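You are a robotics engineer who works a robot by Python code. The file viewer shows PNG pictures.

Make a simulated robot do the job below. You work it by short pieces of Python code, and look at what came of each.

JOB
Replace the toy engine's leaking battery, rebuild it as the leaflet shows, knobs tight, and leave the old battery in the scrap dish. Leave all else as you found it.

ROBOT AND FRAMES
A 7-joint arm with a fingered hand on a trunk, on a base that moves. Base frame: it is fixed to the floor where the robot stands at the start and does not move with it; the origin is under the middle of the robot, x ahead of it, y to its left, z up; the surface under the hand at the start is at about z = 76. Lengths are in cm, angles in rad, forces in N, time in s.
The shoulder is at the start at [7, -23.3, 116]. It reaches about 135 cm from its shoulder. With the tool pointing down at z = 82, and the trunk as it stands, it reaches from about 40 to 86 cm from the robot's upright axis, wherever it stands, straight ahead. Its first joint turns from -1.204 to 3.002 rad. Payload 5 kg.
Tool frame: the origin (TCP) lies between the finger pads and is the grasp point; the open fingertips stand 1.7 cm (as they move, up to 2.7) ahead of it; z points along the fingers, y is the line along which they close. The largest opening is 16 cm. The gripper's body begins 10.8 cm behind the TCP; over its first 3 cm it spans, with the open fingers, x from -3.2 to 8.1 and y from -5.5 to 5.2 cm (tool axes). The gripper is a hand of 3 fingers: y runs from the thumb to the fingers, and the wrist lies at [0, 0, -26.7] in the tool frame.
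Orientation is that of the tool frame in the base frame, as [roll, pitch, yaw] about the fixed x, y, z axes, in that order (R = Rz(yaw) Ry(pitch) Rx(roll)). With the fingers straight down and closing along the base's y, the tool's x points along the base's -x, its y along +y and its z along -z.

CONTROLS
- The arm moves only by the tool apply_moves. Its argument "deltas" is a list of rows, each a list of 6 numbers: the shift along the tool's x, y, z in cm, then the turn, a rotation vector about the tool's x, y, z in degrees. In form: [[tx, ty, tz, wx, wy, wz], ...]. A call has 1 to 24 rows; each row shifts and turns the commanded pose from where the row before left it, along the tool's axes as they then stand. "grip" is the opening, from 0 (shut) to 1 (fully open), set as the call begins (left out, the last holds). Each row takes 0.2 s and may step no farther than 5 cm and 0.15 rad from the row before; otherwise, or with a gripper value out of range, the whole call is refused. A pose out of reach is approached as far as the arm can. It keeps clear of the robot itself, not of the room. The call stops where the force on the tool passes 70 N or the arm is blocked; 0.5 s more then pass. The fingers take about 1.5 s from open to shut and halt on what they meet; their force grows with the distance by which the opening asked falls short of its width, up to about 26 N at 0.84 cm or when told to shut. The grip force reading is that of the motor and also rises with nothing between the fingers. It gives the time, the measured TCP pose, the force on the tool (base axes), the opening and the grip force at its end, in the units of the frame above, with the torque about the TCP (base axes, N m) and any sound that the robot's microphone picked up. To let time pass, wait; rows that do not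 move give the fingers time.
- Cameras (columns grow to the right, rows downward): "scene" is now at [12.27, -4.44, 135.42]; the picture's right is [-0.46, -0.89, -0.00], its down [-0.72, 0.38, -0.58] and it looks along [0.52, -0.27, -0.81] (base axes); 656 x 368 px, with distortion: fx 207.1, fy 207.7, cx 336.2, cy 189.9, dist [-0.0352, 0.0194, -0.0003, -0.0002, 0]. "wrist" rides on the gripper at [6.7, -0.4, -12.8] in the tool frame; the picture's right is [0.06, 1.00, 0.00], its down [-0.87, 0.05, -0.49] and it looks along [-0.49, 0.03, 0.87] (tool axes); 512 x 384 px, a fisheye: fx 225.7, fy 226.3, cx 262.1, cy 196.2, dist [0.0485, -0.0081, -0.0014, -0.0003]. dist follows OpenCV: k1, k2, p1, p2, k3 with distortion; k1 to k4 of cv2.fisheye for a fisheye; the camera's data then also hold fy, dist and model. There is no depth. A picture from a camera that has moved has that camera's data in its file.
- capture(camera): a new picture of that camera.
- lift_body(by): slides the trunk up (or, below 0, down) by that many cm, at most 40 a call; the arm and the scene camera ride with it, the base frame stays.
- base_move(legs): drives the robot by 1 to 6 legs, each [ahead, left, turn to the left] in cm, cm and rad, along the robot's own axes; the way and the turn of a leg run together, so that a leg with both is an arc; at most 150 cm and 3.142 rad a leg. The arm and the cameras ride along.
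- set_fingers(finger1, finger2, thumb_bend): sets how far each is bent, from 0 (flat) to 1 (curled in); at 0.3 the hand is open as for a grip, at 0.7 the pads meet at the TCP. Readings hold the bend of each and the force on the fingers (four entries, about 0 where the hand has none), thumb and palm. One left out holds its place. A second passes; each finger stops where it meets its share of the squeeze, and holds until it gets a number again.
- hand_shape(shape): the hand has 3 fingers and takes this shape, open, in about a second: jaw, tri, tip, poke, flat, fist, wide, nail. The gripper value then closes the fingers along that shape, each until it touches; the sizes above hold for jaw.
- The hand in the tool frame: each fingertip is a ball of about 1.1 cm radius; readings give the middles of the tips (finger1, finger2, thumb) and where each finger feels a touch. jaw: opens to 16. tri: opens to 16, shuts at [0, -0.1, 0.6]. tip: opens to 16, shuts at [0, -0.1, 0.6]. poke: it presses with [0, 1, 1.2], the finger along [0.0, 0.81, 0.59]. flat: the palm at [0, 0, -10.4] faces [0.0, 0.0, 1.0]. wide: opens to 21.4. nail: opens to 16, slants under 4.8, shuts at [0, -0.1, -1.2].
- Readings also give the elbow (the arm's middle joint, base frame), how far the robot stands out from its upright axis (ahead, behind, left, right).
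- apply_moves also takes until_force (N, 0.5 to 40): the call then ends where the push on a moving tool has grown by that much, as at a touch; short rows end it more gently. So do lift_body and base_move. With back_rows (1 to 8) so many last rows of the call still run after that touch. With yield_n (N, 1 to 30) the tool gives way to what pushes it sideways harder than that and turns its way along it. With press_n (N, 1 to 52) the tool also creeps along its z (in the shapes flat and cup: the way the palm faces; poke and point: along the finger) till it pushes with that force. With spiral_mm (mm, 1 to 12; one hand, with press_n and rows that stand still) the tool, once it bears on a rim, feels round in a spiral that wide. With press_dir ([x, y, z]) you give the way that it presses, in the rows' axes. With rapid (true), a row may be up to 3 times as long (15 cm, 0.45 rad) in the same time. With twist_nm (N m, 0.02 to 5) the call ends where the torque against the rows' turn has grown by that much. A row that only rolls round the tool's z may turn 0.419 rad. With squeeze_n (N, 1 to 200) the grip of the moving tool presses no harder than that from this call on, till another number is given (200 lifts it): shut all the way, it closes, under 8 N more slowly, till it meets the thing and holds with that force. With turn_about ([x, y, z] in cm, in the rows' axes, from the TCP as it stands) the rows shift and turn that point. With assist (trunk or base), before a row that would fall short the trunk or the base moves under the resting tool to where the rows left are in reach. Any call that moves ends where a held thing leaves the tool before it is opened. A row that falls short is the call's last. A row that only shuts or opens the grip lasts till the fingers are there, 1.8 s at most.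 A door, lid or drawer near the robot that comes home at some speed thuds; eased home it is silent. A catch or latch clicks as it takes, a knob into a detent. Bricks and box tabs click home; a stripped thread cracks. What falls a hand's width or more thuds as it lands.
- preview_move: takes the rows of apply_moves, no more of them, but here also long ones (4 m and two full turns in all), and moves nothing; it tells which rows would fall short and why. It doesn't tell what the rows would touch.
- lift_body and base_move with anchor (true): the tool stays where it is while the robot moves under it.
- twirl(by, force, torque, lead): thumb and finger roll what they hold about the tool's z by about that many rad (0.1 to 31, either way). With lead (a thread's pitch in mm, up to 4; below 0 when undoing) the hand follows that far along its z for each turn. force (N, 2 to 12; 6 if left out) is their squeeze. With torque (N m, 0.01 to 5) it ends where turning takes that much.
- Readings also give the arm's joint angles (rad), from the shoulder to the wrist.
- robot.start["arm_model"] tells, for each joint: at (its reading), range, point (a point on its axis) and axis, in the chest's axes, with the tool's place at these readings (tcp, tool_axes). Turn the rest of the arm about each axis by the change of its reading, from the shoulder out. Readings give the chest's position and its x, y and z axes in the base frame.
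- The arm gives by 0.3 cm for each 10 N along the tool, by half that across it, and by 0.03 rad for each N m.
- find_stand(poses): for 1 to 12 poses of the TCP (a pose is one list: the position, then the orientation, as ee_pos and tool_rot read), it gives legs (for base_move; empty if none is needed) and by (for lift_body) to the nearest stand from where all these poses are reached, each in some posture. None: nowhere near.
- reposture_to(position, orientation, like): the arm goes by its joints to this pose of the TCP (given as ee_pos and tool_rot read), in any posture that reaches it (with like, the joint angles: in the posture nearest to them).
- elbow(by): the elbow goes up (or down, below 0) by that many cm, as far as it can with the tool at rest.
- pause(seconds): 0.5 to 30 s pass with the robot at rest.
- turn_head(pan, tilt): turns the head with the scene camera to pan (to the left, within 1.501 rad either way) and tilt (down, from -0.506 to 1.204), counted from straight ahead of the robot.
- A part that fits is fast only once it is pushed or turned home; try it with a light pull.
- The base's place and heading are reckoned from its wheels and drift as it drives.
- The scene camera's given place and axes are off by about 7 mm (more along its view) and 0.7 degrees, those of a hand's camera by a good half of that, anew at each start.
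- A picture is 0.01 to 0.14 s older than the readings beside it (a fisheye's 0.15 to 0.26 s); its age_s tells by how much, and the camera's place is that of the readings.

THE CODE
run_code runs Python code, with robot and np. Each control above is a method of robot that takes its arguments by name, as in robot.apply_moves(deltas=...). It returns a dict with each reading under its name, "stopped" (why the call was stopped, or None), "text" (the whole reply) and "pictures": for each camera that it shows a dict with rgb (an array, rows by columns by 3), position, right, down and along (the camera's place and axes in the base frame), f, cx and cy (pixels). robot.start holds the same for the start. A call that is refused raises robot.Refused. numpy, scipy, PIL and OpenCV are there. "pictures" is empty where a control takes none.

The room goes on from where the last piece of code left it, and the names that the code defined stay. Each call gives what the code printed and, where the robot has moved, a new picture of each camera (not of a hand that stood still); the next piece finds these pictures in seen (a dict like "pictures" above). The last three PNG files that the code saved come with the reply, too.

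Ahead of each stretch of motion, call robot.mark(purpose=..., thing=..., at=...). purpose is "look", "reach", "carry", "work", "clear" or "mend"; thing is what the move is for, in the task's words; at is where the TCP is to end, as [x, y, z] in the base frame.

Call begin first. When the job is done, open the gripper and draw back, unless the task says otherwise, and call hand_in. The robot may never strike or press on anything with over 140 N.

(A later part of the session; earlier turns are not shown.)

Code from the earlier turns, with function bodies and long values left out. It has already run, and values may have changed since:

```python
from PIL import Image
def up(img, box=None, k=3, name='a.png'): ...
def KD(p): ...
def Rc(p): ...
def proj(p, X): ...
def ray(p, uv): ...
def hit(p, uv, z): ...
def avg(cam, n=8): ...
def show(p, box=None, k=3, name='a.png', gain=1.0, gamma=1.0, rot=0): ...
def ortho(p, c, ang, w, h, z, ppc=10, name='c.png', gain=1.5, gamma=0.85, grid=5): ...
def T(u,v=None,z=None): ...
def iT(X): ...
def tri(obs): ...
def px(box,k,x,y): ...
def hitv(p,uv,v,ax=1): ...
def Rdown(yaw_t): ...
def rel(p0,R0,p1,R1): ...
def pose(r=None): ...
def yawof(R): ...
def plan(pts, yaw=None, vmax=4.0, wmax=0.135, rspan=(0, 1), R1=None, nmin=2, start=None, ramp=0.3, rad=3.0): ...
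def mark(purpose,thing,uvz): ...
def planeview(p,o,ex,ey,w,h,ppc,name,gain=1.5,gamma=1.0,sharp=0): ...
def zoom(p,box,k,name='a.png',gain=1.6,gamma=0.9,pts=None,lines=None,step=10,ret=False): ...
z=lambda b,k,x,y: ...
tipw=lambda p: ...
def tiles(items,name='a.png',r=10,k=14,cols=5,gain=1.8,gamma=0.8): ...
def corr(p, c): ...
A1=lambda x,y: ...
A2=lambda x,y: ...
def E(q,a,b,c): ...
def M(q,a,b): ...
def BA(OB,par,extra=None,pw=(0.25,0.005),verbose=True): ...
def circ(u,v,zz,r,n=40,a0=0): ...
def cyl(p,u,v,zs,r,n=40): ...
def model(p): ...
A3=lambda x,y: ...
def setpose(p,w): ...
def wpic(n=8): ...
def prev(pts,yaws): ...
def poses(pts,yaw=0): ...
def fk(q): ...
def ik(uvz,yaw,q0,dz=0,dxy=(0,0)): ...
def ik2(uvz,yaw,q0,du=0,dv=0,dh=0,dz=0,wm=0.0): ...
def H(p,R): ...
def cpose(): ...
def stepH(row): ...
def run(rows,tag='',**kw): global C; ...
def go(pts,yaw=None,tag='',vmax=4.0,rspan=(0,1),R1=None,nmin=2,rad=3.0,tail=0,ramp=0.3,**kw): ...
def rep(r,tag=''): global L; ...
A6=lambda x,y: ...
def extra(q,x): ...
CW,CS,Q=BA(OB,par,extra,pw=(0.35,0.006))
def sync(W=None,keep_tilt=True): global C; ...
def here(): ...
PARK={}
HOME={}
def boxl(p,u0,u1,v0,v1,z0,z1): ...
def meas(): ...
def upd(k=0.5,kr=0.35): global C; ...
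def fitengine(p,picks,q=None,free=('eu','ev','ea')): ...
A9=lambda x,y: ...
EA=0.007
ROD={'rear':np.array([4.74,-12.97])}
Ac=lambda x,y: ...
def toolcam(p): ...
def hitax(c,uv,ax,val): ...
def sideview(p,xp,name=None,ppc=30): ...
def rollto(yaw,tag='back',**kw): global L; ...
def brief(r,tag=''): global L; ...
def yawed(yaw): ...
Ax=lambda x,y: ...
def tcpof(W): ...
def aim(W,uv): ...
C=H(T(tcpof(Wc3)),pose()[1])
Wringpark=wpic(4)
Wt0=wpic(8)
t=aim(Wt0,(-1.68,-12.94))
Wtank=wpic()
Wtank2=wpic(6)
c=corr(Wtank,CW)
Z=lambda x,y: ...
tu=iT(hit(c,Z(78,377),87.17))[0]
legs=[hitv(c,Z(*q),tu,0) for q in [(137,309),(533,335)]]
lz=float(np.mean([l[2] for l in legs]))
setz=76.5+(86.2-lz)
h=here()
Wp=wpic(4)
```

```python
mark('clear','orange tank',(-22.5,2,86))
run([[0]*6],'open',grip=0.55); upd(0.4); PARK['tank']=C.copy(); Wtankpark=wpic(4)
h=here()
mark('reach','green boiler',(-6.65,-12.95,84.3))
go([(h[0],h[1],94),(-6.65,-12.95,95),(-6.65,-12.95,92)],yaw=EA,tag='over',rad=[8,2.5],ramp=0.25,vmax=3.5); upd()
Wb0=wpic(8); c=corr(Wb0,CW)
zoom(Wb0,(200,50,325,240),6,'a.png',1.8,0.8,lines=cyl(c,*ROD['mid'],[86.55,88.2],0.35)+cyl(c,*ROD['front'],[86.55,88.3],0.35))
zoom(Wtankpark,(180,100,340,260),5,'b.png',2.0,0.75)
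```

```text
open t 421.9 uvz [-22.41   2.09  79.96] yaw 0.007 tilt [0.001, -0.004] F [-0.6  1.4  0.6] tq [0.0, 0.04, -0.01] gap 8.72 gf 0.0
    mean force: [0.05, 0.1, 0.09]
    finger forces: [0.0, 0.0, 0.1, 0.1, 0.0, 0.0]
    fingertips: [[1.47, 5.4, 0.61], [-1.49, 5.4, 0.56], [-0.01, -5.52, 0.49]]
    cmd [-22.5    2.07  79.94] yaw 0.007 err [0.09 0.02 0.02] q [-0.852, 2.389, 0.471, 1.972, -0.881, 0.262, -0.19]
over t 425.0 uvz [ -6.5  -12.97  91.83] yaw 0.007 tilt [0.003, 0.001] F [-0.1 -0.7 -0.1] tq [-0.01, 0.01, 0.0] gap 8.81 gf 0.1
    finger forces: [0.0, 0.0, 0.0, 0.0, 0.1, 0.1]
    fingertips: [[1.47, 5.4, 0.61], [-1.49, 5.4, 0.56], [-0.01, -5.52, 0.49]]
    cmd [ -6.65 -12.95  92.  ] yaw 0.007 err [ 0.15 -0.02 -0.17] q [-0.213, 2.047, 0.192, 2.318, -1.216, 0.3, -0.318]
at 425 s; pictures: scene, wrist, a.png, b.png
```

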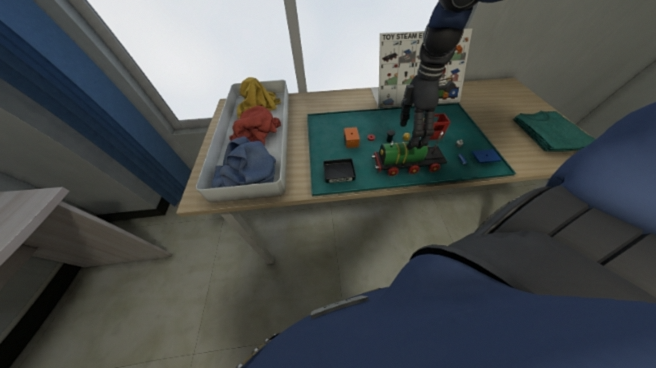

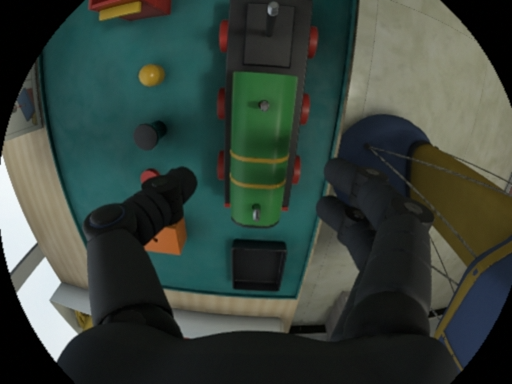

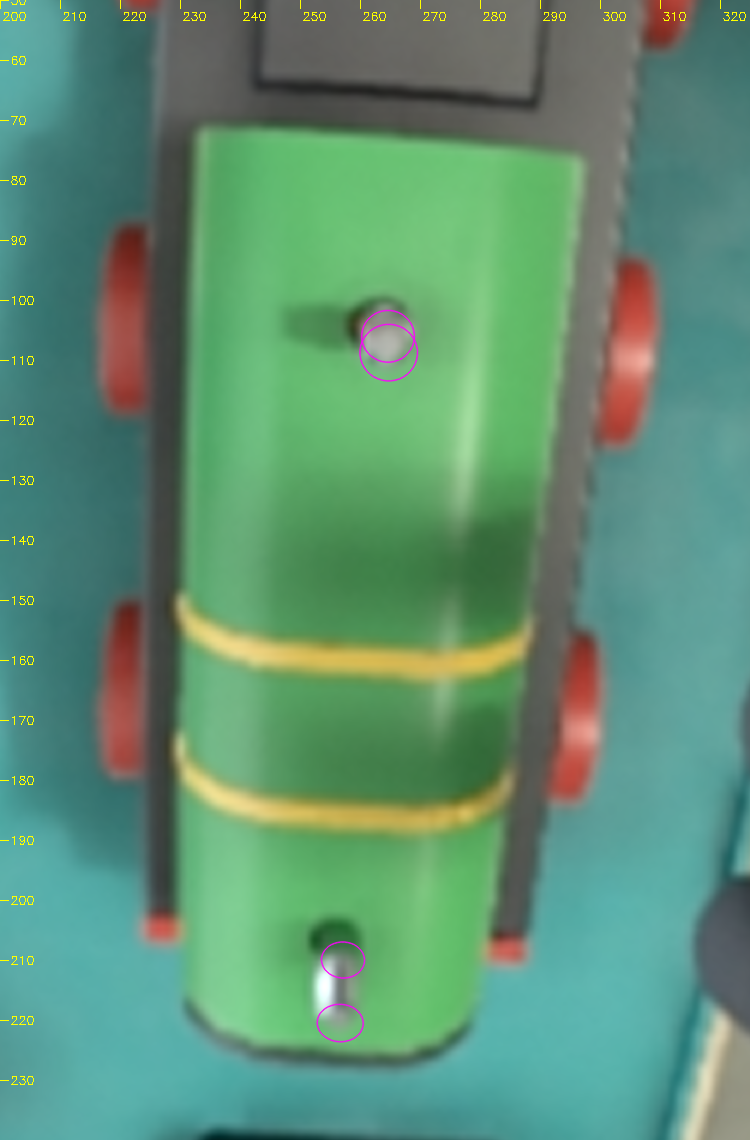

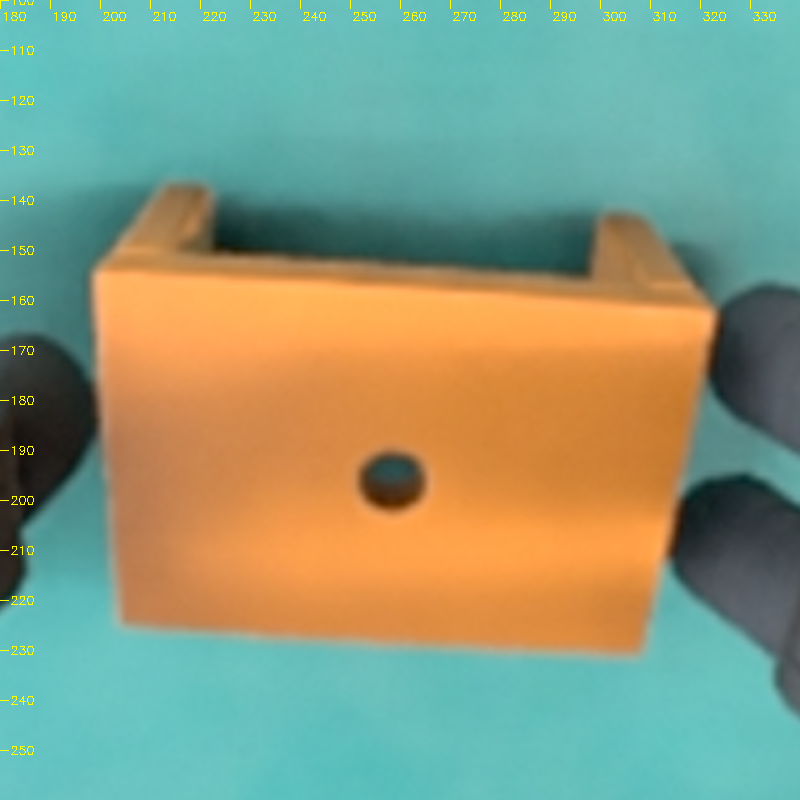

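```python
c=corr(Wb0,CW); hm,hf=iT(hit(c,[(262.8,104.3),(255.8,206.5)],86.55)); print(hm,hf,np.arctan2(*(hm-hf)[[1,0]]))
t=aim(Wb0,(hm+hf)[:2]/2); print(t)
go([(t[0],t[1],90.5),(t[0],t[1],83.2)],yaw=0.003,tag='down',vmax=2,rad=0.7,grip=0.45); upd()
run([[0]*6],'grip',grip=0.0,squeeze_n=12); upd(0.3)
Wboil=wpic(); HOME['boiler']=C.copy(); h=here()
zoom(Wboil,(180,40,340,330),4,'a.png',gain=1.8,gamma=0.8)
```

```text
[ -1.59 -12.77  86.55] [-11.14 -12.84  86.55] 0.007623708495034865
[ -6.42 -12.79]
down t 426.6 uvz [ -6.56 -12.81  82.97] yaw 0.007 tilt [0.005, 0.001] F [-0.2  0.3  0.8] tq [0.01, 0.01, 0.02] gap 7.2 gf 0.1
    finger forces: [0.0, 0.1, 0.1, 0.0, 0.1, 0.0]
    fingertips: [[1.46, 4.59, 0.65], [-1.49, 4.61, 0.62], [0.09, -4.7, 0.49]]
    cmd [ -6.42 -12.79  83.2 ] yaw 0.003 err [-0.14 -0.02 -0.23] q [-0.396, 2.021, 0.18, 2.309, -1.115, 0.134, -0.316]
grip t 428.2 uvz [ -6.49 -12.79  82.85] yaw 0.009 tilt [0.002, 0.004] F [-0.1 -2.3  0.1] tq [-0.03, -0.09, -0.04] gap 5.43 gf 11.9
    mean force: [-1.43, 0.67, -0.05]
    finger forces: [5.6, 5.9, 0.1, 0.1, 9.4, 0.0]
    fingertips: [[1.41, 3.75, -0.72], [-1.5, 3.72, -0.76], [-0.03, -3.69, -0.62]]
    touch: [[1.57, 2.94, -0.77], [-1.51, 2.82, -0.76], [-0.05, -2.76, -0.6]]
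    cmd [ -6.49 -12.8   83.09] yaw 0.004 err [-0.01  0.01 -0.24] q [-0.394, 2.018, 0.178, 2.311, -1.115, 0.131, -0.314]
at 428 s; pictures: scene, wrist, a.png
```

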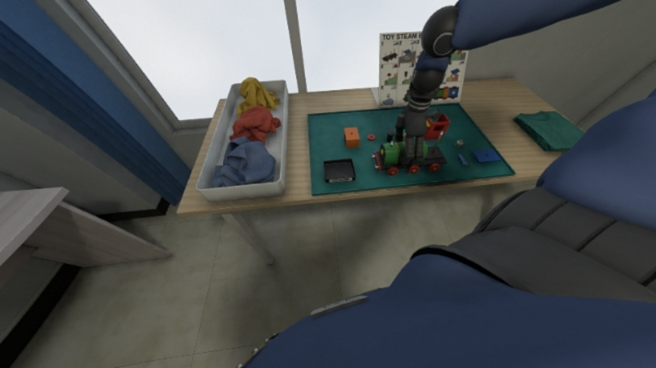

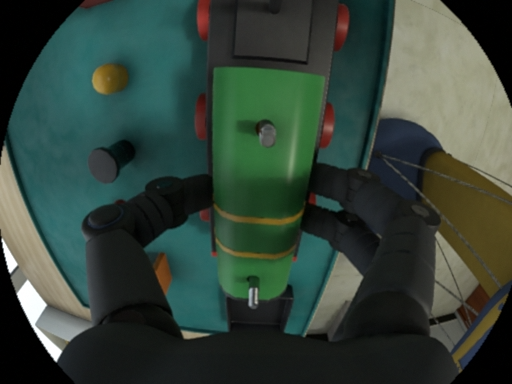

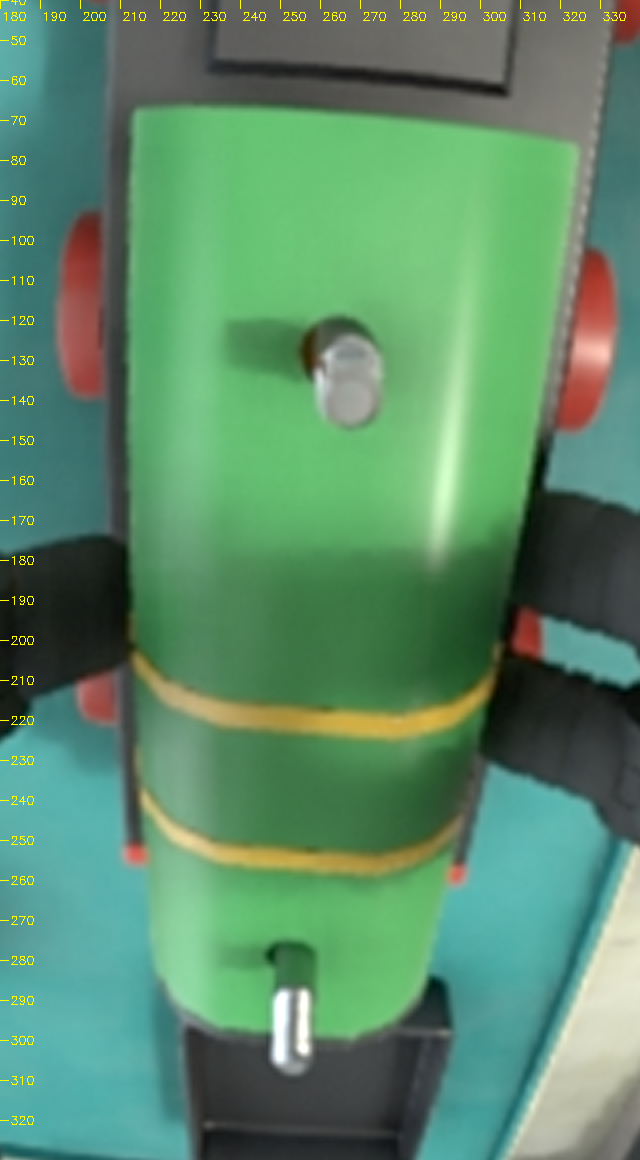

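```python
mark('carry','green boiler to the mat',(-5,13,79))
h=here()
r=go([(h[0],h[1]-0.05,h[2]+0.6),(h[0],h[1]-0.05,86)],tag='lift',vmax=0.5,ramp=0.25,rad=0.3,until_force=7)
Wboil2=wpic(6)
zoom(Wboil2,(180,40,340,330),4,'a.png',gain=1.8,gamma=0.8)
prev([(h[0],h[1],95),(-5,13,93),(-5,13,78.5)],0.004)
```

```text
lift t 430.3 uvz [ -6.51 -12.85  86.  ] yaw 0.008 tilt [0.003, -0.001] F [-0.9 -0.5 -1.9] tq [-0.01, -0.02, -0.04] gap 5.36 gf 11.8
    finger forces: [4.8, 4.6, 0.0, 0.0, 9.3, 0.1]
    fingertips: [[1.43, 3.71, -0.78], [-1.5, 3.72, -0.76], [0.0, -3.67, -0.78]]
    touch: [[1.54, 2.84, -0.74], [-1.47, 2.88, -0.8], [0.05, -2.82, -0.73]]
    cmd [ -6.49 -12.85  86.  ] yaw 0.006 err [-0.02 -0.   -0.  ] q [-0.328, 2.018, 0.187, 2.314, -1.162, 0.188, -0.318]
every row is in reach
at 430 s; pictures: scene, wrist, a.png
```

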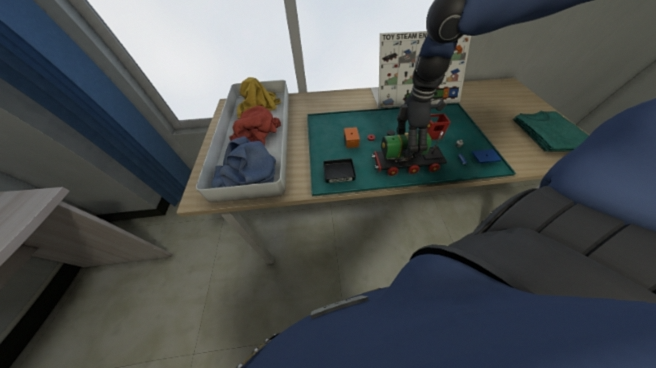

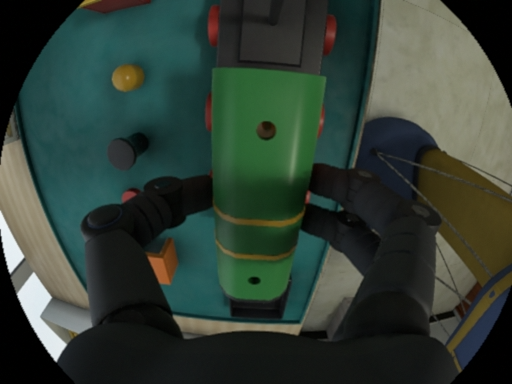

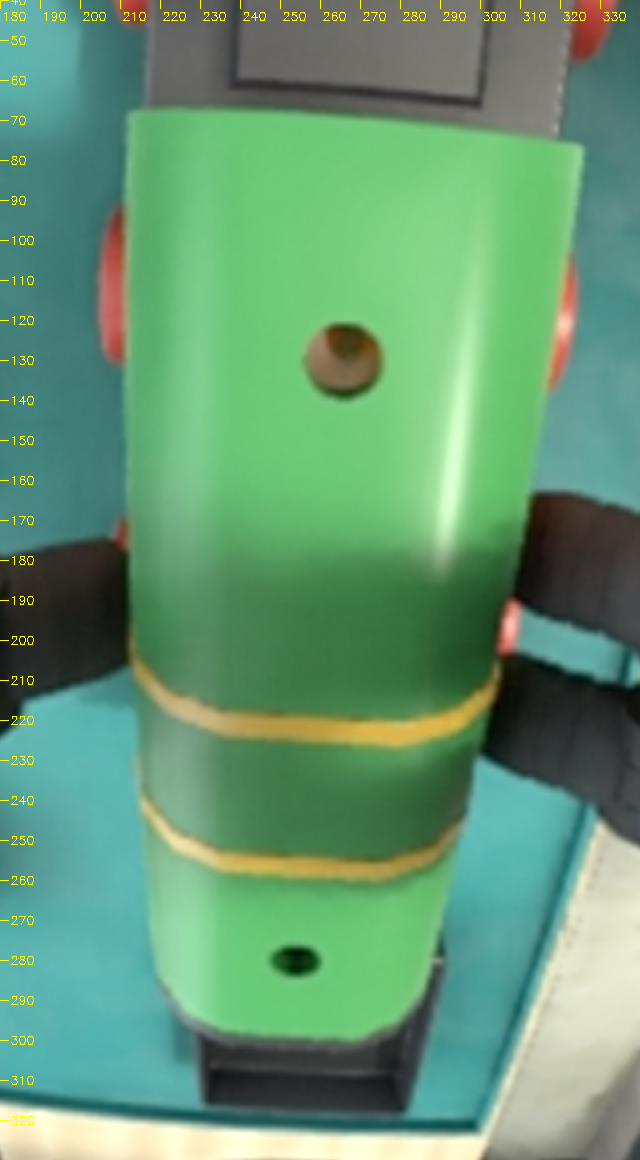

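```python
h=here()
go([(h[0],h[1],96.5),(-5,13,93),(-5,13,80.3)],tag='carry',rad=[3.5,8],vmax=3.3,ramp=0.25); upd()
go([(-5,13,78.0)],tag='set',vmax=0.3,ramp=0.01,until_force=3)
Wp=wpic(4); zoom(Wp,(180,40,340,330),4,'a.png',2.0,0.75)
S2=avg('scene',10); zoom(S2,(365,135,460,185),14,'b.png',2.2,0.75)
```

```text
carry t 434.1 uvz [-4.89 13.   80.58] yaw 0.008 tilt [0.003, -0.001] F [ 0.7 -0.2 -1.3] tq [0.0, 0.01, -0.02] gap 5.36 gf 12.3
    finger forces: [4.7, 4.7, 0.0, 0.1, 9.3, 0.0]
    fingertips: [[1.43, 3.71, -0.78], [-1.5, 3.72, -0.76], [0.0, -3.67, -0.78]]
    touch: [[1.54, 2.91, -0.78], [-1.42, 2.91, -0.85], [-0.03, -2.84, -0.73]]
    cmd [-5.  13.  80.3] yaw 0.006 err [0.11 0.   0.28] q [-0.803, 2.264, 0.318, 1.684, -0.92, 0.384, -0.579]
set t 436.2 uvz [-4.99 13.02 78.76] yaw 0.008 tilt [0.001, -0.001] F [ 0.  -0.1  0. ] tq [0.03, 0.04, 0.0] gap 5.36 gf 11.5
    finger forces: [4.8, 5.1, 0.0, 0.0, 9.8, 0.1]
    fingertips: [[1.51, 3.63, -0.65], [-1.5, 3.72, -0.76], [0.0, -3.67, -0.78]]
    touch: [[1.49, 2.98, -0.76], [-1.5, 2.93, -0.78], [0.05, -2.83, -0.72]]
    stopped in row 8: the force on the tool changed by as much as was asked; the commanded pose now lies on the row's line, as far along as the tool got
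    cmd [-4.98 13.   78.76] yaw 0.006 err [-0.01  0.02  0.  ] q [-0.831, 2.262, 0.321, 1.681, -0.897, 0.368, -0.574]
at 436 s; pictures: scene, wrist, a.png, b.png
```

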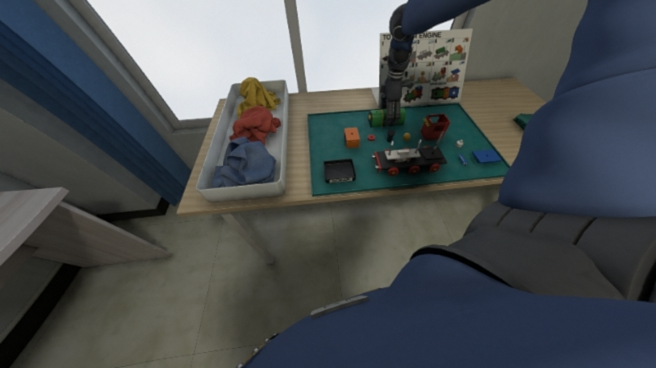

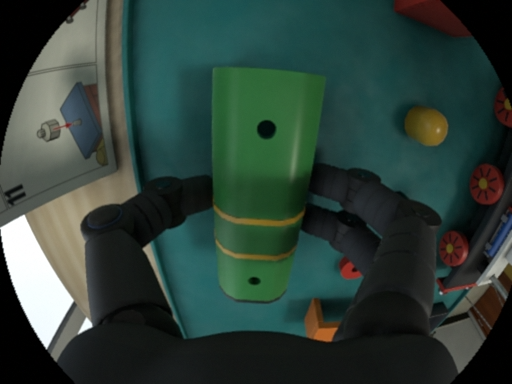

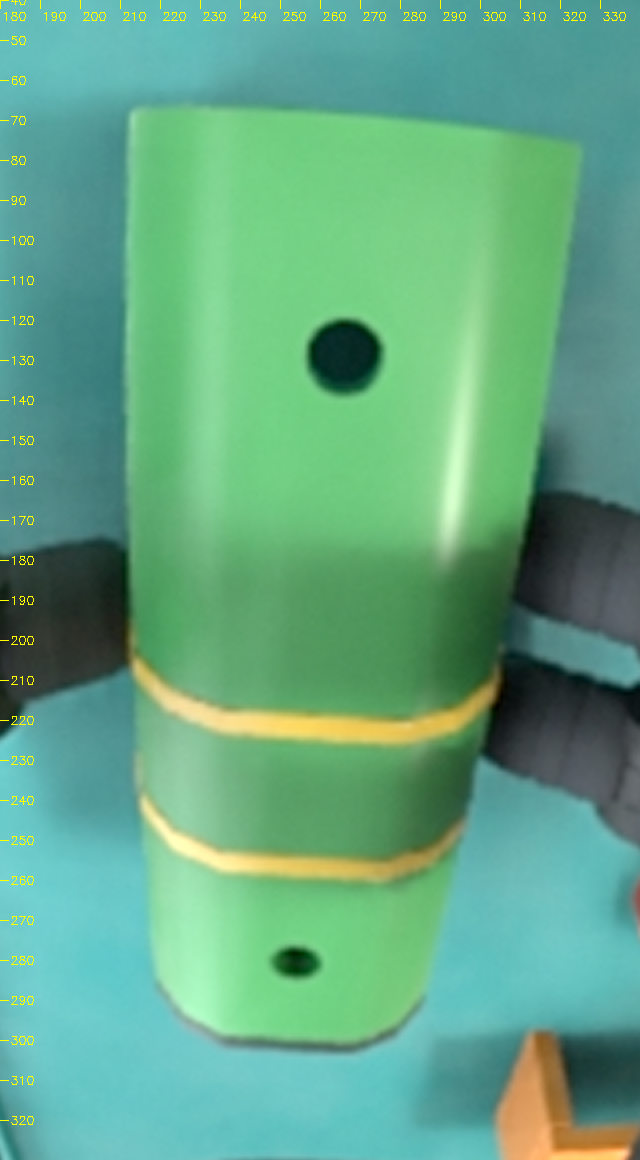

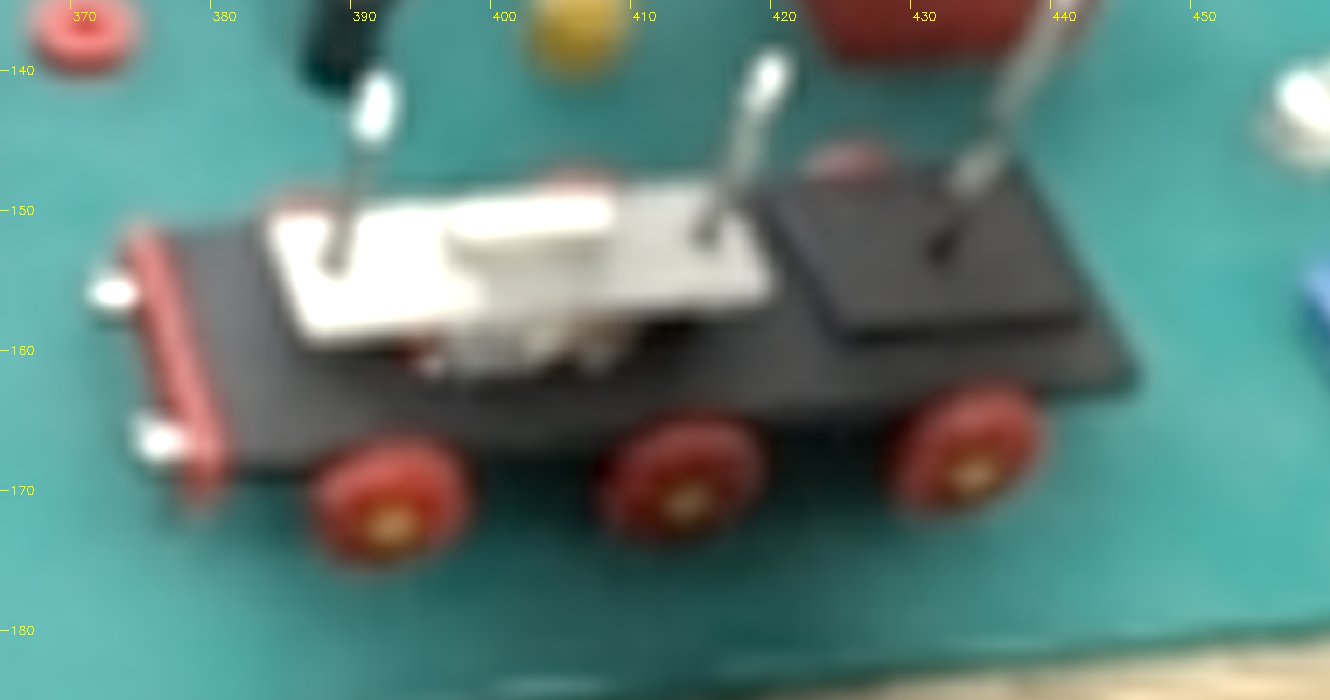

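```python
mark('clear','green boiler',(-5,13,88))
run([[0]*6],'open',grip=0.44); upd(0.4); PARK['boiler']=C.copy(); Wboilpark=wpic(4)
h=here()
mark('reach','battery cover',(-6.5,-12.85,84))
go([(h[0],h[1],94),(-6.5,-12.85,94.5),(-6.5,-12.85,89.5)],yaw=0.005,tag='over',rad=[7,4],ramp=0.25,vmax=3.5); upd()
Wv0=wpic(12); c=corr(Wv0,CW)
zoom(Wv0,(205,60,325,250),6,'a.png',1.3,0.85)
zoom(Wboilpark,(180,40,340,330),3,'b.png',2.0,0.75)
```

```text
open t 437.6 uvz [-4.98 13.02 78.76] yaw 0.008 tilt [0.001, 0.002] F [-0.2 -0.9 -0.2] tq [0.0, 0.0, 0.01] gap 7.02 gf 0.0
    mean force: [0.11, 0.05, 0.37]
    finger forces: [0.0, 0.0, 0.0, 0.0, 0.0, 0.1]
    fingertips: [[1.46, 4.59, 0.51], [-1.46, 4.6, 0.52], [-0.07, -4.72, 0.42]]
    cmd [-4.98 13.   78.76] yaw 0.006 err [0.   0.02 0.  ] q [-0.831, 2.262, 0.319, 1.681, -0.897, 0.368, -0.574]
over t 441.0 uvz [ -6.71 -12.72  89.34] yaw 0.001 tilt [0.001, 0.001] F [ 1.   1.5 -0.3] tq [-0.01, -0.03, 0.02] gap 7.01 gf 0.1
    finger forces: [0.0, 0.1, 0.0, 0.0, 0.0, 0.1]
    fingertips: [[1.46, 4.59, 0.51], [-1.46, 4.6, 0.52], [-0.07, -4.72, 0.42]]
    cmd [ -6.5  -12.85  89.5 ] yaw 0.005 err [-0.21  0.13 -0.16] q [-0.26, 2.054, 0.173, 2.316, -1.166, 0.257, -0.304]
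at 441 s; pictures: scene, wrist, a.png, b.png
```

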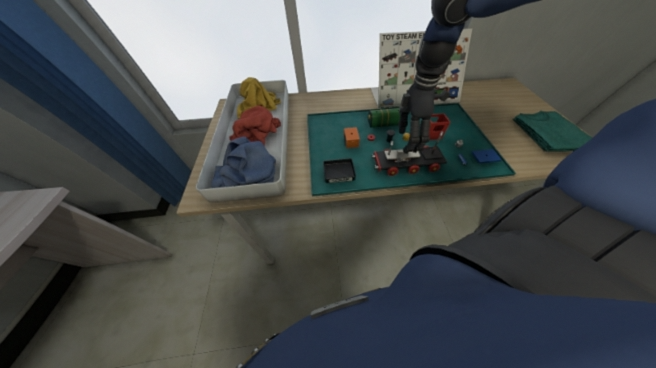

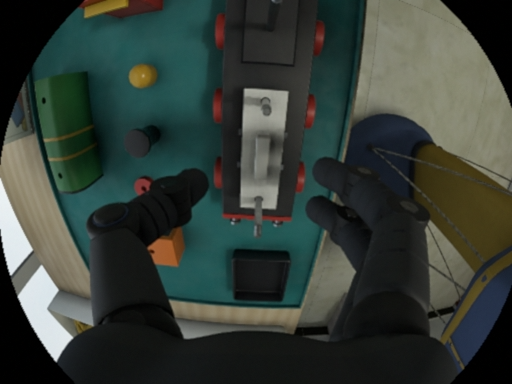

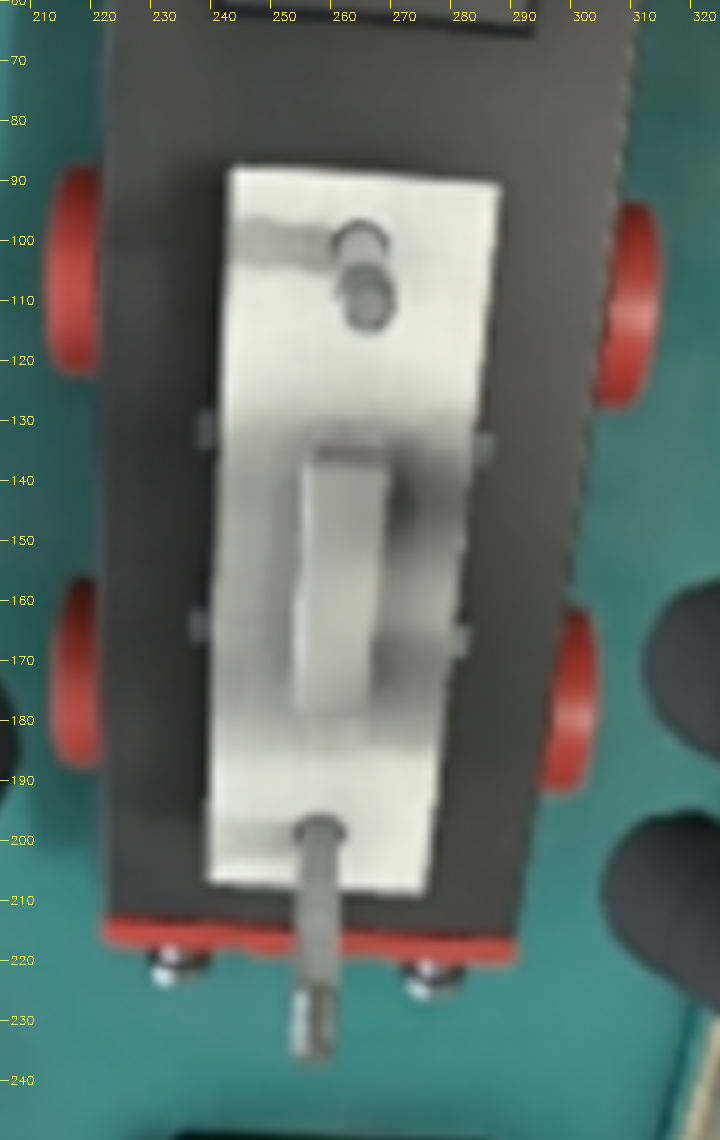

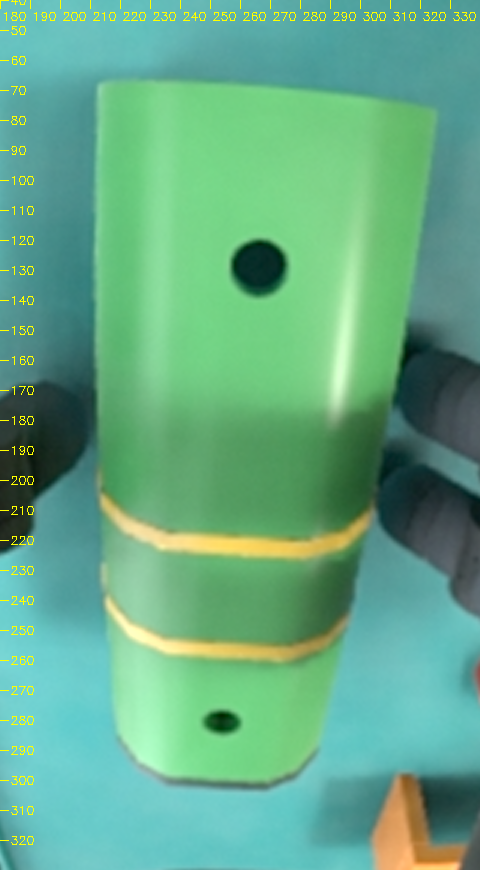

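```python
c=corr(Wv0,CW)
for zz in (81.6,82,82.4):
    hm,hf=iT(hit(c,[(265,101.3),(258.2,199)],zz)); print(zz,hm,hf,np.linalg.norm(hm-hf), iT(hit(c,[(243.3,87.5),(288.3,90.6),(239.4,207),(276,209)],zz))[:,:2].tolist())
for zz in (83.5,84,84.5): print(zz,np.round(iT(hit(c,[(256.7,137.3),(269.7,138),(254,178.3),(266.7,179)],zz))[:,:2],2).tolist())
print(iT(hit(c,[(257.3,133.5),(268.7,134.2)],82.2)))
print(tcpof(Wv0),here())
cs2=corr(S2,CS); Zs=lambda x,y:z((365,135),14,x,y)
print('plate near corners',hitv(cs2,Zs(312,342),-14.9),hitv(cs2,Zs(773,292),-14.9),'fin top near',hitv(cs2,Zs(455,240),-13.4),hitv(cs2,Zs(615,228),-13.4),'chassis near top',hitv(cs2,Zs(1138,365),-17.0))
```

```text
81.6 [ -1.83 -12.79  81.6 ] [-12.02 -12.81  81.6 ] 10.186651179087628 [[-0.699486387533654, -10.78361881494036], [-0.6879654663084749, -14.795568056265758], [-13.189795564565324, -10.794468874883936], [-13.164657153887234, -14.851031188192957]]
82 [ -1.79 -12.79  82.  ] [-11.79 -12.8   82.  ] 9.992238466657525 [[-0.679523599938073, -10.815457327600674], [-0.6682225560313327, -14.750838330706705], [-12.9314546443031, -10.82610031364464], [-12.906796001364203, -14.80524294617661]]
82.4 [ -1.75 -12.78  82.4 ] [-11.55 -12.79  82.4 ] 9.797825754227421 [[-0.6595608123424959, -10.847295840260996], [-0.6484796457541814, -14.706108605147659], [-12.673113724040878, -10.857731752405341], [-12.64893484884117, -14.75945470416026]]
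83.5 [[-4.77, -12.27], [-4.75, -13.4], [-8.7, -12.25], [-8.69, -13.44]]
84 [[-4.64, -12.28], [-4.62, -13.37], [-8.46, -12.26], [-8.45, -13.41]]
84.5 [[-4.5, -12.28], [-4.49, -13.35], [-8.22, -12.26], [-8.21, -13.39]]
[[ -4.75 -12.29  82.2 ]
 [ -4.75 -13.34  82.2 ]]
[ -6.73 -12.73  89.37] [ -6.61 -12.79  89.42]
plate near corners [-12.48 -14.9   82.19] [ -0.61 -14.9   82.6 ] fin top near [ -8.75 -13.4   83.83] [ -4.6 -13.4  83.8] chassis near top [  8.88 -17.    81.03]
at 441 s; pictures: none, as the robot has not moved
```

```python
t=aim(Wv0,(-6.62,-12.81)); print(t)
go([(t[0],t[1],88),(t[0],t[1],83.5)],yaw=0.005,tag='down',vmax=1.1,rad=0.7,grip=0.15); upd()
go([(t[0],t[1],81.8)],tag='touch',vmax=0.25,ramp=0.01,until_force=3)
Wv1=wpic(4)
zoom(Wv1,(190,50,340,300),4,'a.png',1.4,0.85)
```

```text
[ -6.5  -12.86]
down t 442.9 uvz [ -6.73 -12.89  83.54] yaw 0.001 tilt [0.001, 0.001] F [-0.5 -0.7  0.5] tq [-0.01, 0.02, -0.01] gap 2.35 gf 0.1
    finger forces: [0.0, 0.0, 0.0, 0.0, 0.0, 0.1]
    fingertips: [[1.45, 2.15, -1.21], [-1.55, 2.15, -1.22], [-0.01, -2.44, -1.28]]
    cmd [ -6.5  -12.86  83.5 ] yaw 0.005 err [-0.24 -0.03  0.04] q [-0.375, 2.032, 0.162, 2.314, -1.107, 0.148, -0.304]
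touch t 444.6 uvz [ -6.52 -12.82  82.53] yaw 0.001 tilt [0.001, 0.001] F [ 0.  -0.3  0.7] tq [0.0, -0.01, 0.01] gap 2.42 gf 0.1
    finger forces: [0.1, 0.6, 0.0, 0.0, 0.1, 0.1]
    fingertips: [[1.46, 2.27, -1.12], [-1.54, 2.31, -1.16], [-0.01, -2.44, -1.28]]
    touch: [-, [-1.5, 1.51, -0.02], -]
    stopped in row 6: the force on the tool changed by as much as was asked; the commanded pose now lies on the row's line, as far along as the tool got
    cmd [ -6.55 -12.87  82.52] yaw 0.003 err [0.03 0.05 0.01] q [-0.393, 2.025, 0.159, 2.309, -1.096, 0.129, -0.311]
at 445 s; pictures: scene, wrist, a.png
```

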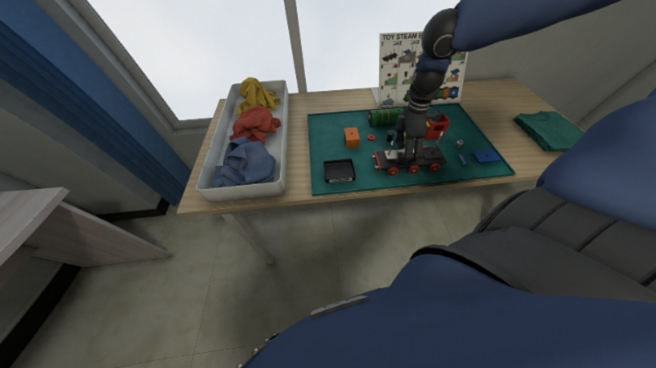

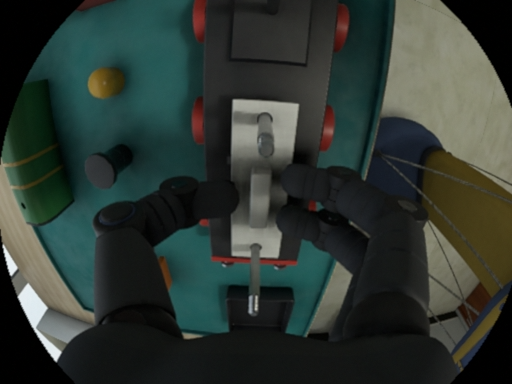

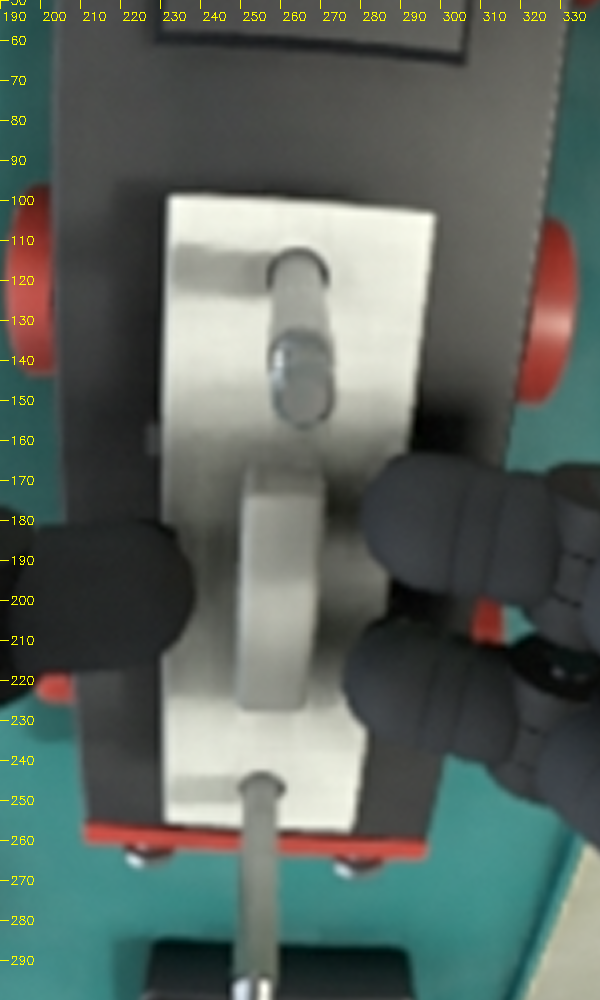

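```python
run([[0,0,-0.07,0,0,0]]+[[0]*6]*6,'grip',grip=0.0,squeeze_n=8); upd(0.3)
Wcov=wpic(); HOME['cover']=C.copy(); h=here()
mark('carry','battery cover to the mat',(-23,13,77))
r=go([(h[0],h[1],89.6)],tag='lift',vmax=0.5,ramp=0.15,until_force=5)
Wcov2=wpic(8)
Image.fromarray(np.hstack([zoom(p,(190,50,340,320),4,ret=True,gain=1.4,gamma=0.8) for p in (Wcov,Wcov2)])).save('a.png')
```

```text
grip t 446.2 uvz [ -6.43 -12.97  82.55] yaw 0.001 tilt [0.001, 0.001] F [ 0.1 -1.  -0.3] tq [0.04, -0.03, 0.03] gap 0.84 gf 8.0
    mean force: [-0.73, 0.36, 0.15]
    finger forces: [3.2, 3.0, 0.1, 0.0, 4.9, 0.0]
    fingertips: [[1.47, 1.43, -1.14], [-1.55, 1.35, -1.17], [-0.02, -1.69, -1.33]]
    touch: [[1.46, 0.39, -1.15], [-1.5, 0.48, -1.18], [-0.05, -0.58, -1.38]]
    cmd [ -6.55 -12.87  82.59] yaw 0.003 err [ 0.12 -0.1  -0.04] q [-0.389, 2.023, 0.155, 2.309, -1.098, 0.129, -0.312]
lift t 449.7 uvz [ -6.42 -12.9   89.77] yaw 0.001 tilt [-0.0, 0.001] F [ 0.1 -0.6 -0.6] tq [-0.02, -0.02, 0.0] gap 0.84 gf 8.3
    finger forces: [3.2, 3.0, 0.0, 0.1, 6.2, 0.1]
    fingertips: [[1.47, 1.43, -1.14], [-1.55, 1.35, -1.17], [-0.02, -1.69, -1.33]]
    touch: [[1.51, 0.5, -1.21], [-1.41, 0.49, -1.14], [-0.02, -0.68, -1.4]]
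    cmd [ -6.51 -12.9   89.6 ] yaw 0.002 err [ 0.09 -0.    0.17] q [-0.236, 2.053, 0.155, 2.32, -1.171, 0.264, -0.311]
at 450 s; pictures: scene, wrist, a.png
```

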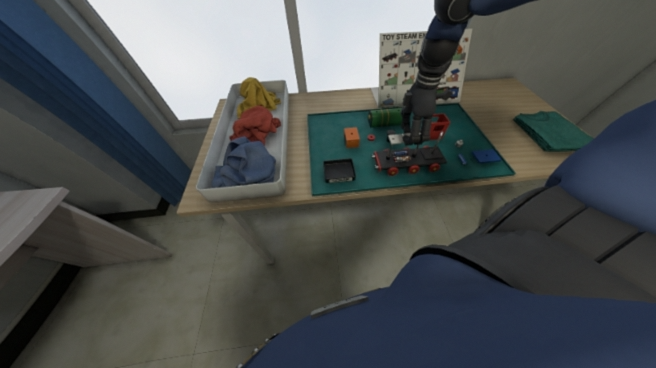

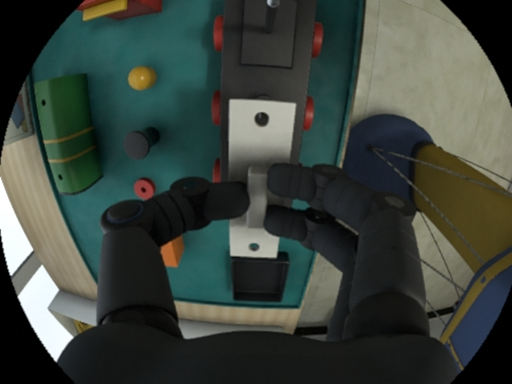

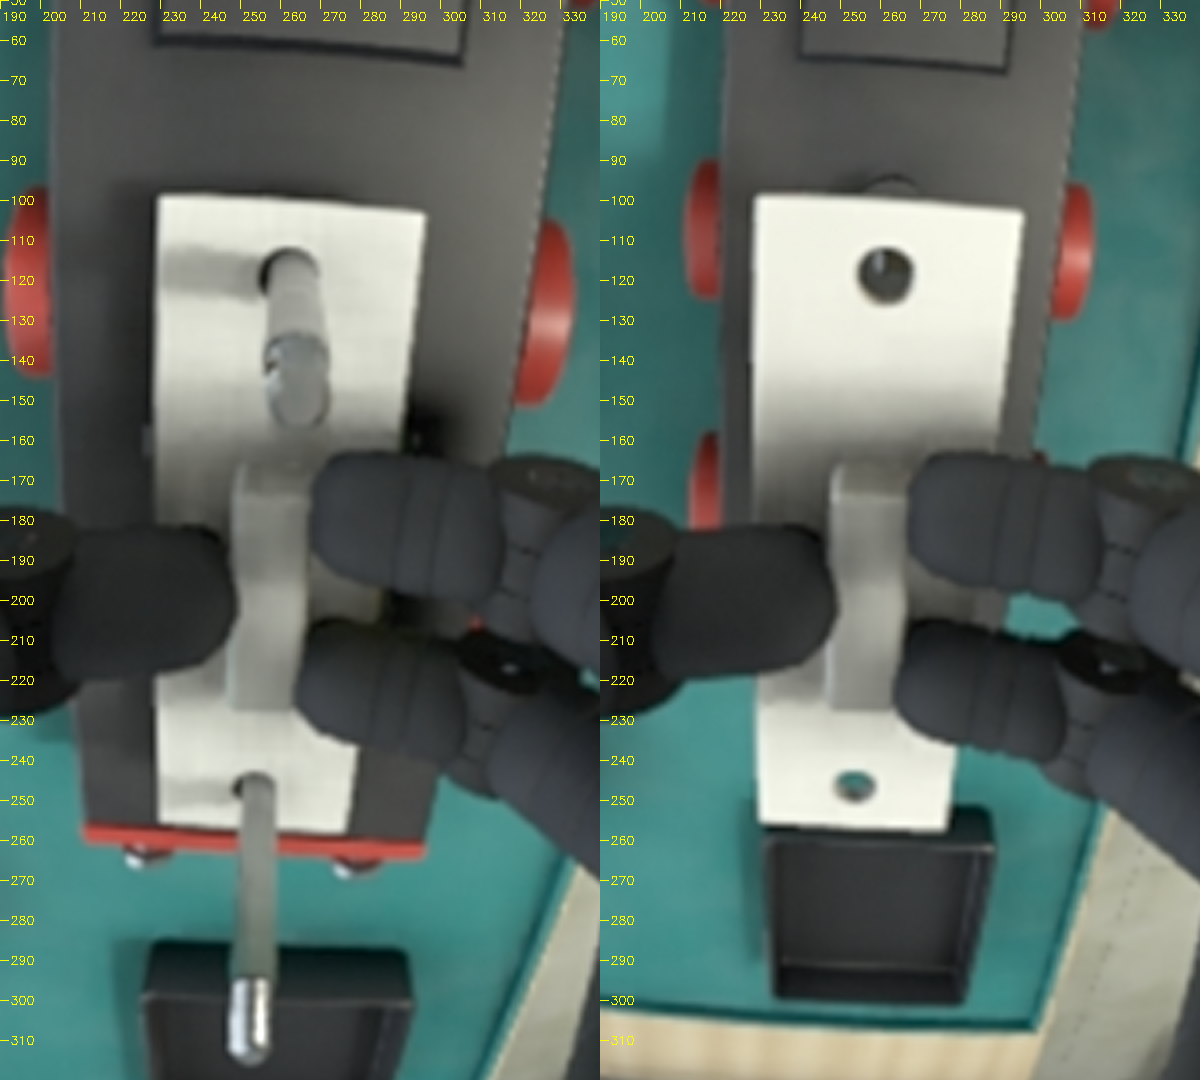

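```python
prev([(-6.5,-12.9,92),(-22,15,90),(-22,15,76.5)],0.003)
h=here()
go([(h[0],h[1]+0.3,92.5),(-22,15,90),(-22,15,78.2)],tag='carry',rad=[2,8],vmax=3.8,ramp=0.25); upd()
go([(-22,15,76.0)],tag='set',vmax=0.3,ramp=0.01,until_force=3)
Wp=wpic(4); zoom(Wp,(190,70,340,300),4,'a.png',1.6,0.8)
S3=avg('scene',12); zoom(S3,(375,140,435,175),22,'b.png',2.2,0.75)
```

```text
every row is in reach

carry t 453.0 uvz [-22.01  15.1   78.28] yaw 0.001 tilt [0.001, -0.002] F [ 0.9  0.4 -1. ] tq [0.0, -0.02, 0.01] gap 0.84 gf 8.1
    finger forces: [2.9, 3.0, 0.0, 0.0, 6.1, 0.0]
    fingertips: [[1.47, 1.43, -1.14], [-1.55, 1.35, -1.17], [-0.02, -1.69, -1.33]]
    touch: [[1.45, 0.52, -1.22], [-1.48, 0.5, -1.2], [0.01, -0.71, -1.36]]
    cmd [-22.   15.   78.2] yaw 0.002 err [-0.01  0.1   0.08] q [-0.993, 2.454, 0.515, 1.635, -0.888, 0.391, -0.36]
set t 454.9 uvz [-22.01  14.92  76.89] yaw 0.001 tilt [-0.0, 0.001] F [-0.2  1.6  0.4] tq [0.03, 0.07, 0.03] gap 0.91 gf 7.4
    finger forces: [3.4, 3.5, 0.0, 0.1, 7.0, 0.0]
    fingertips: [[1.52, 1.32, -1.26], [-1.53, 1.32, -1.17], [-0.02, -1.69, -1.33]]
    touch: [[1.48, 0.54, -1.18], [-1.47, 0.48, -1.21], [-0.04, -0.79, -1.28]]
    stopped in row 7: the force on the tool changed by as much as was asked; the commanded pose now lies on the row's line, as far along as the tool got
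    cmd [-22.    15.02  76.89] yaw 0.002 err [-0.01 -0.09  0.  ] q [-1.011, 2.454, 0.513, 1.635, -0.871, 0.377, -0.354]
at 455 s; pictures: scene, wrist, a.png, b.png
```

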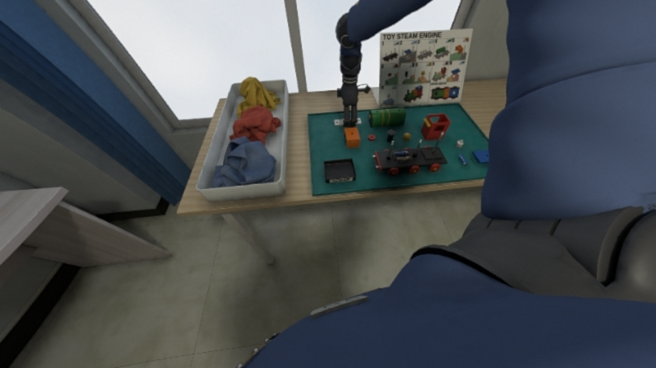

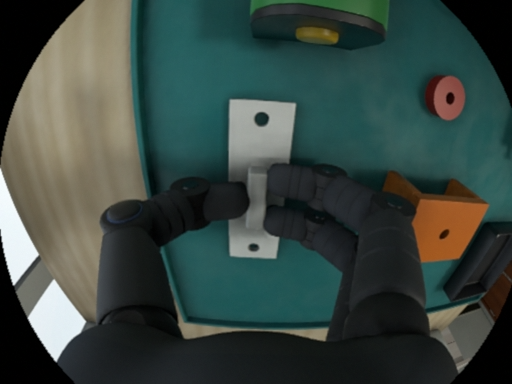

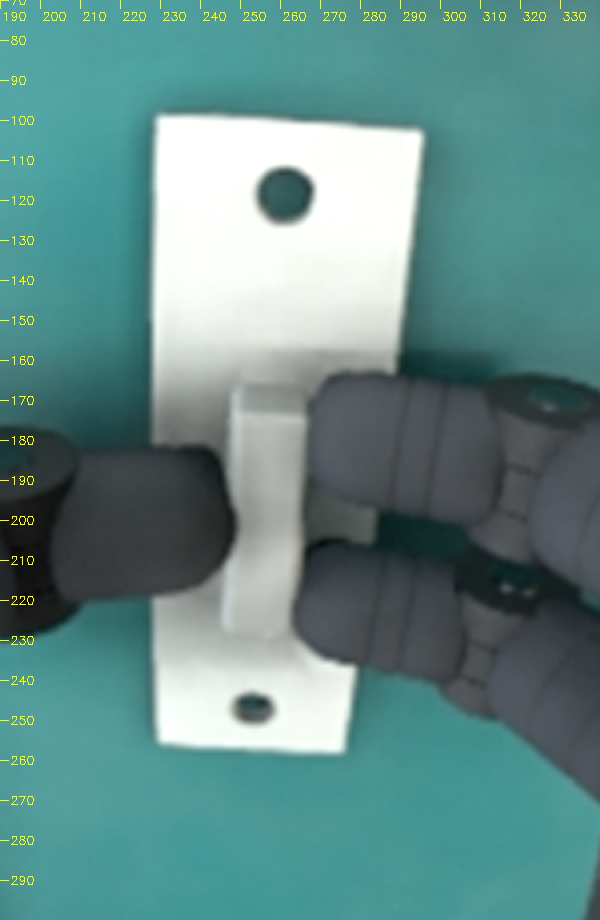

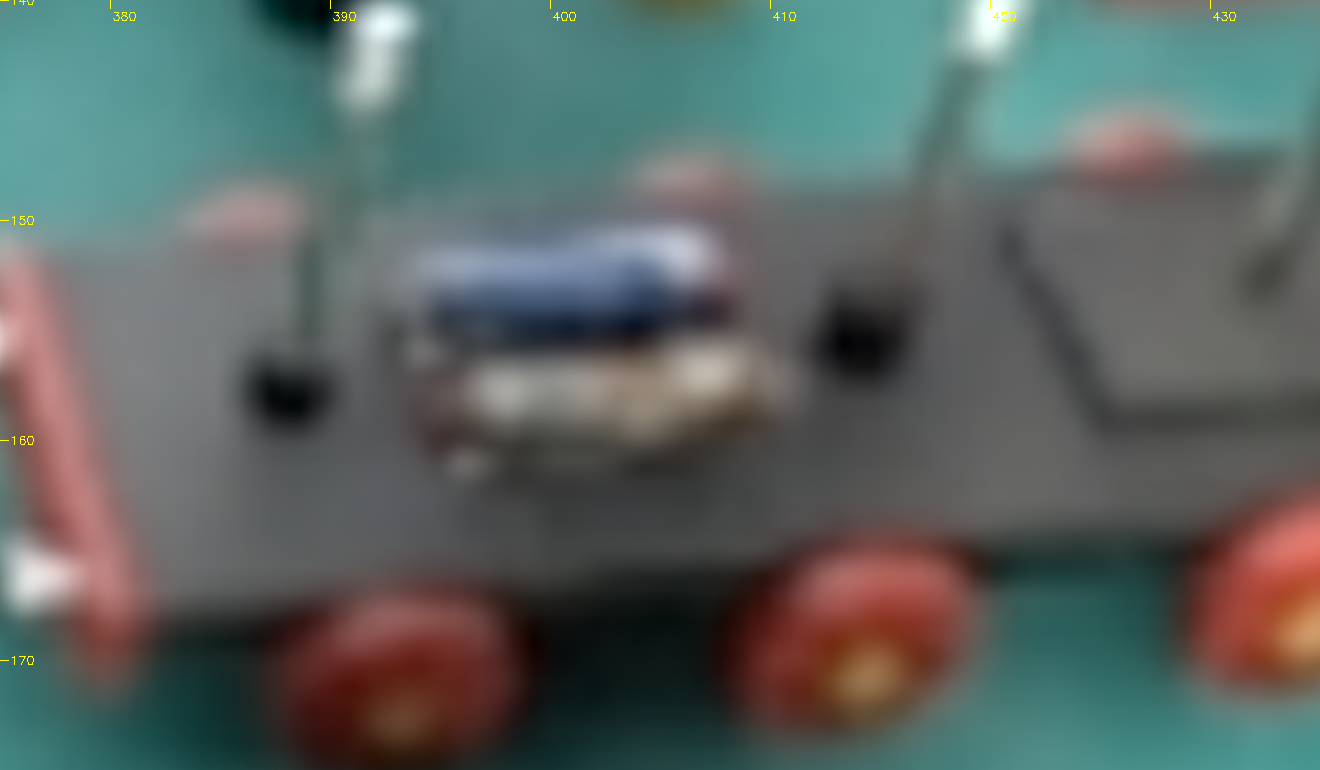

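```python
mark('clear','battery cover',(-22,15,84))
run([[0]*6],'open',grip=0.15); upd(0.4); PARK['cover']=C.copy(); Wcovpark=wpic(4)
h=here()
mark('reach','leaking battery',(-6.5,-14,81))
go([(h[0],h[1],92),(-6.5,-13.9,93.5),(-6.5,-13.9,86)],yaw=0.005,tag='over',rad=[7,3.5],ramp=0.25,vmax=3.8,grip=0.22); upd()
Wk0=wpic(16); c=corr(Wk0,CW)
zoom(Wk0,(205,95,305,215),10,'a.png',2.0,0.75)
zoom(Wcovpark,(190,70,340,300),3,'b.png',1.6,0.8)
```

```text
open t 456.4 uvz [-22.06  14.96  76.98] yaw -0.000 tilt [0.0, 0.001] F [-0.3  0.4  0.3] tq [-0.01, 0.02, -0.02] gap 2.35 gf 0.0
    mean force: [-0.07, -0.35, 0.66]
    finger forces: [0.0, 0.1, 0.0, 0.0, 0.7, 0.0]
    fingertips: [[1.56, 2.19, -1.24], [-1.49, 2.22, -1.16], [0.04, -2.36, -1.35]]
    touch: [-, -, [-0.05, -1.58, -0.12]]
    cmd [-22.    15.02  76.89] yaw 0.002 err [-0.05 -0.06  0.09] q [-1.009, 2.454, 0.513, 1.635, -0.871, 0.377, -0.353]
over t 460.3 uvz [ -6.28 -14.    86.05] yaw 0.008 tilt [0.002, -0.002] F [-0.3  1.  -0.6] tq [0.05, 0.03, 0.04] gap 3.44 gf 0.0
    finger forces: [0.0, 0.0, 0.0, 0.0, 0.1, 0.1]
    fingertips: [[1.55, 2.8, -1.2], [-1.49, 2.83, -1.17], [-0.05, -2.91, -1.28]]
    cmd [ -6.5 -13.9  86. ] yaw 0.005 err [ 0.22 -0.1   0.05] q [-0.295, 2.012, 0.162, 2.339, -1.168, 0.19, -0.307]
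at 460 s; pictures: scene, wrist, a.png, b.png
```

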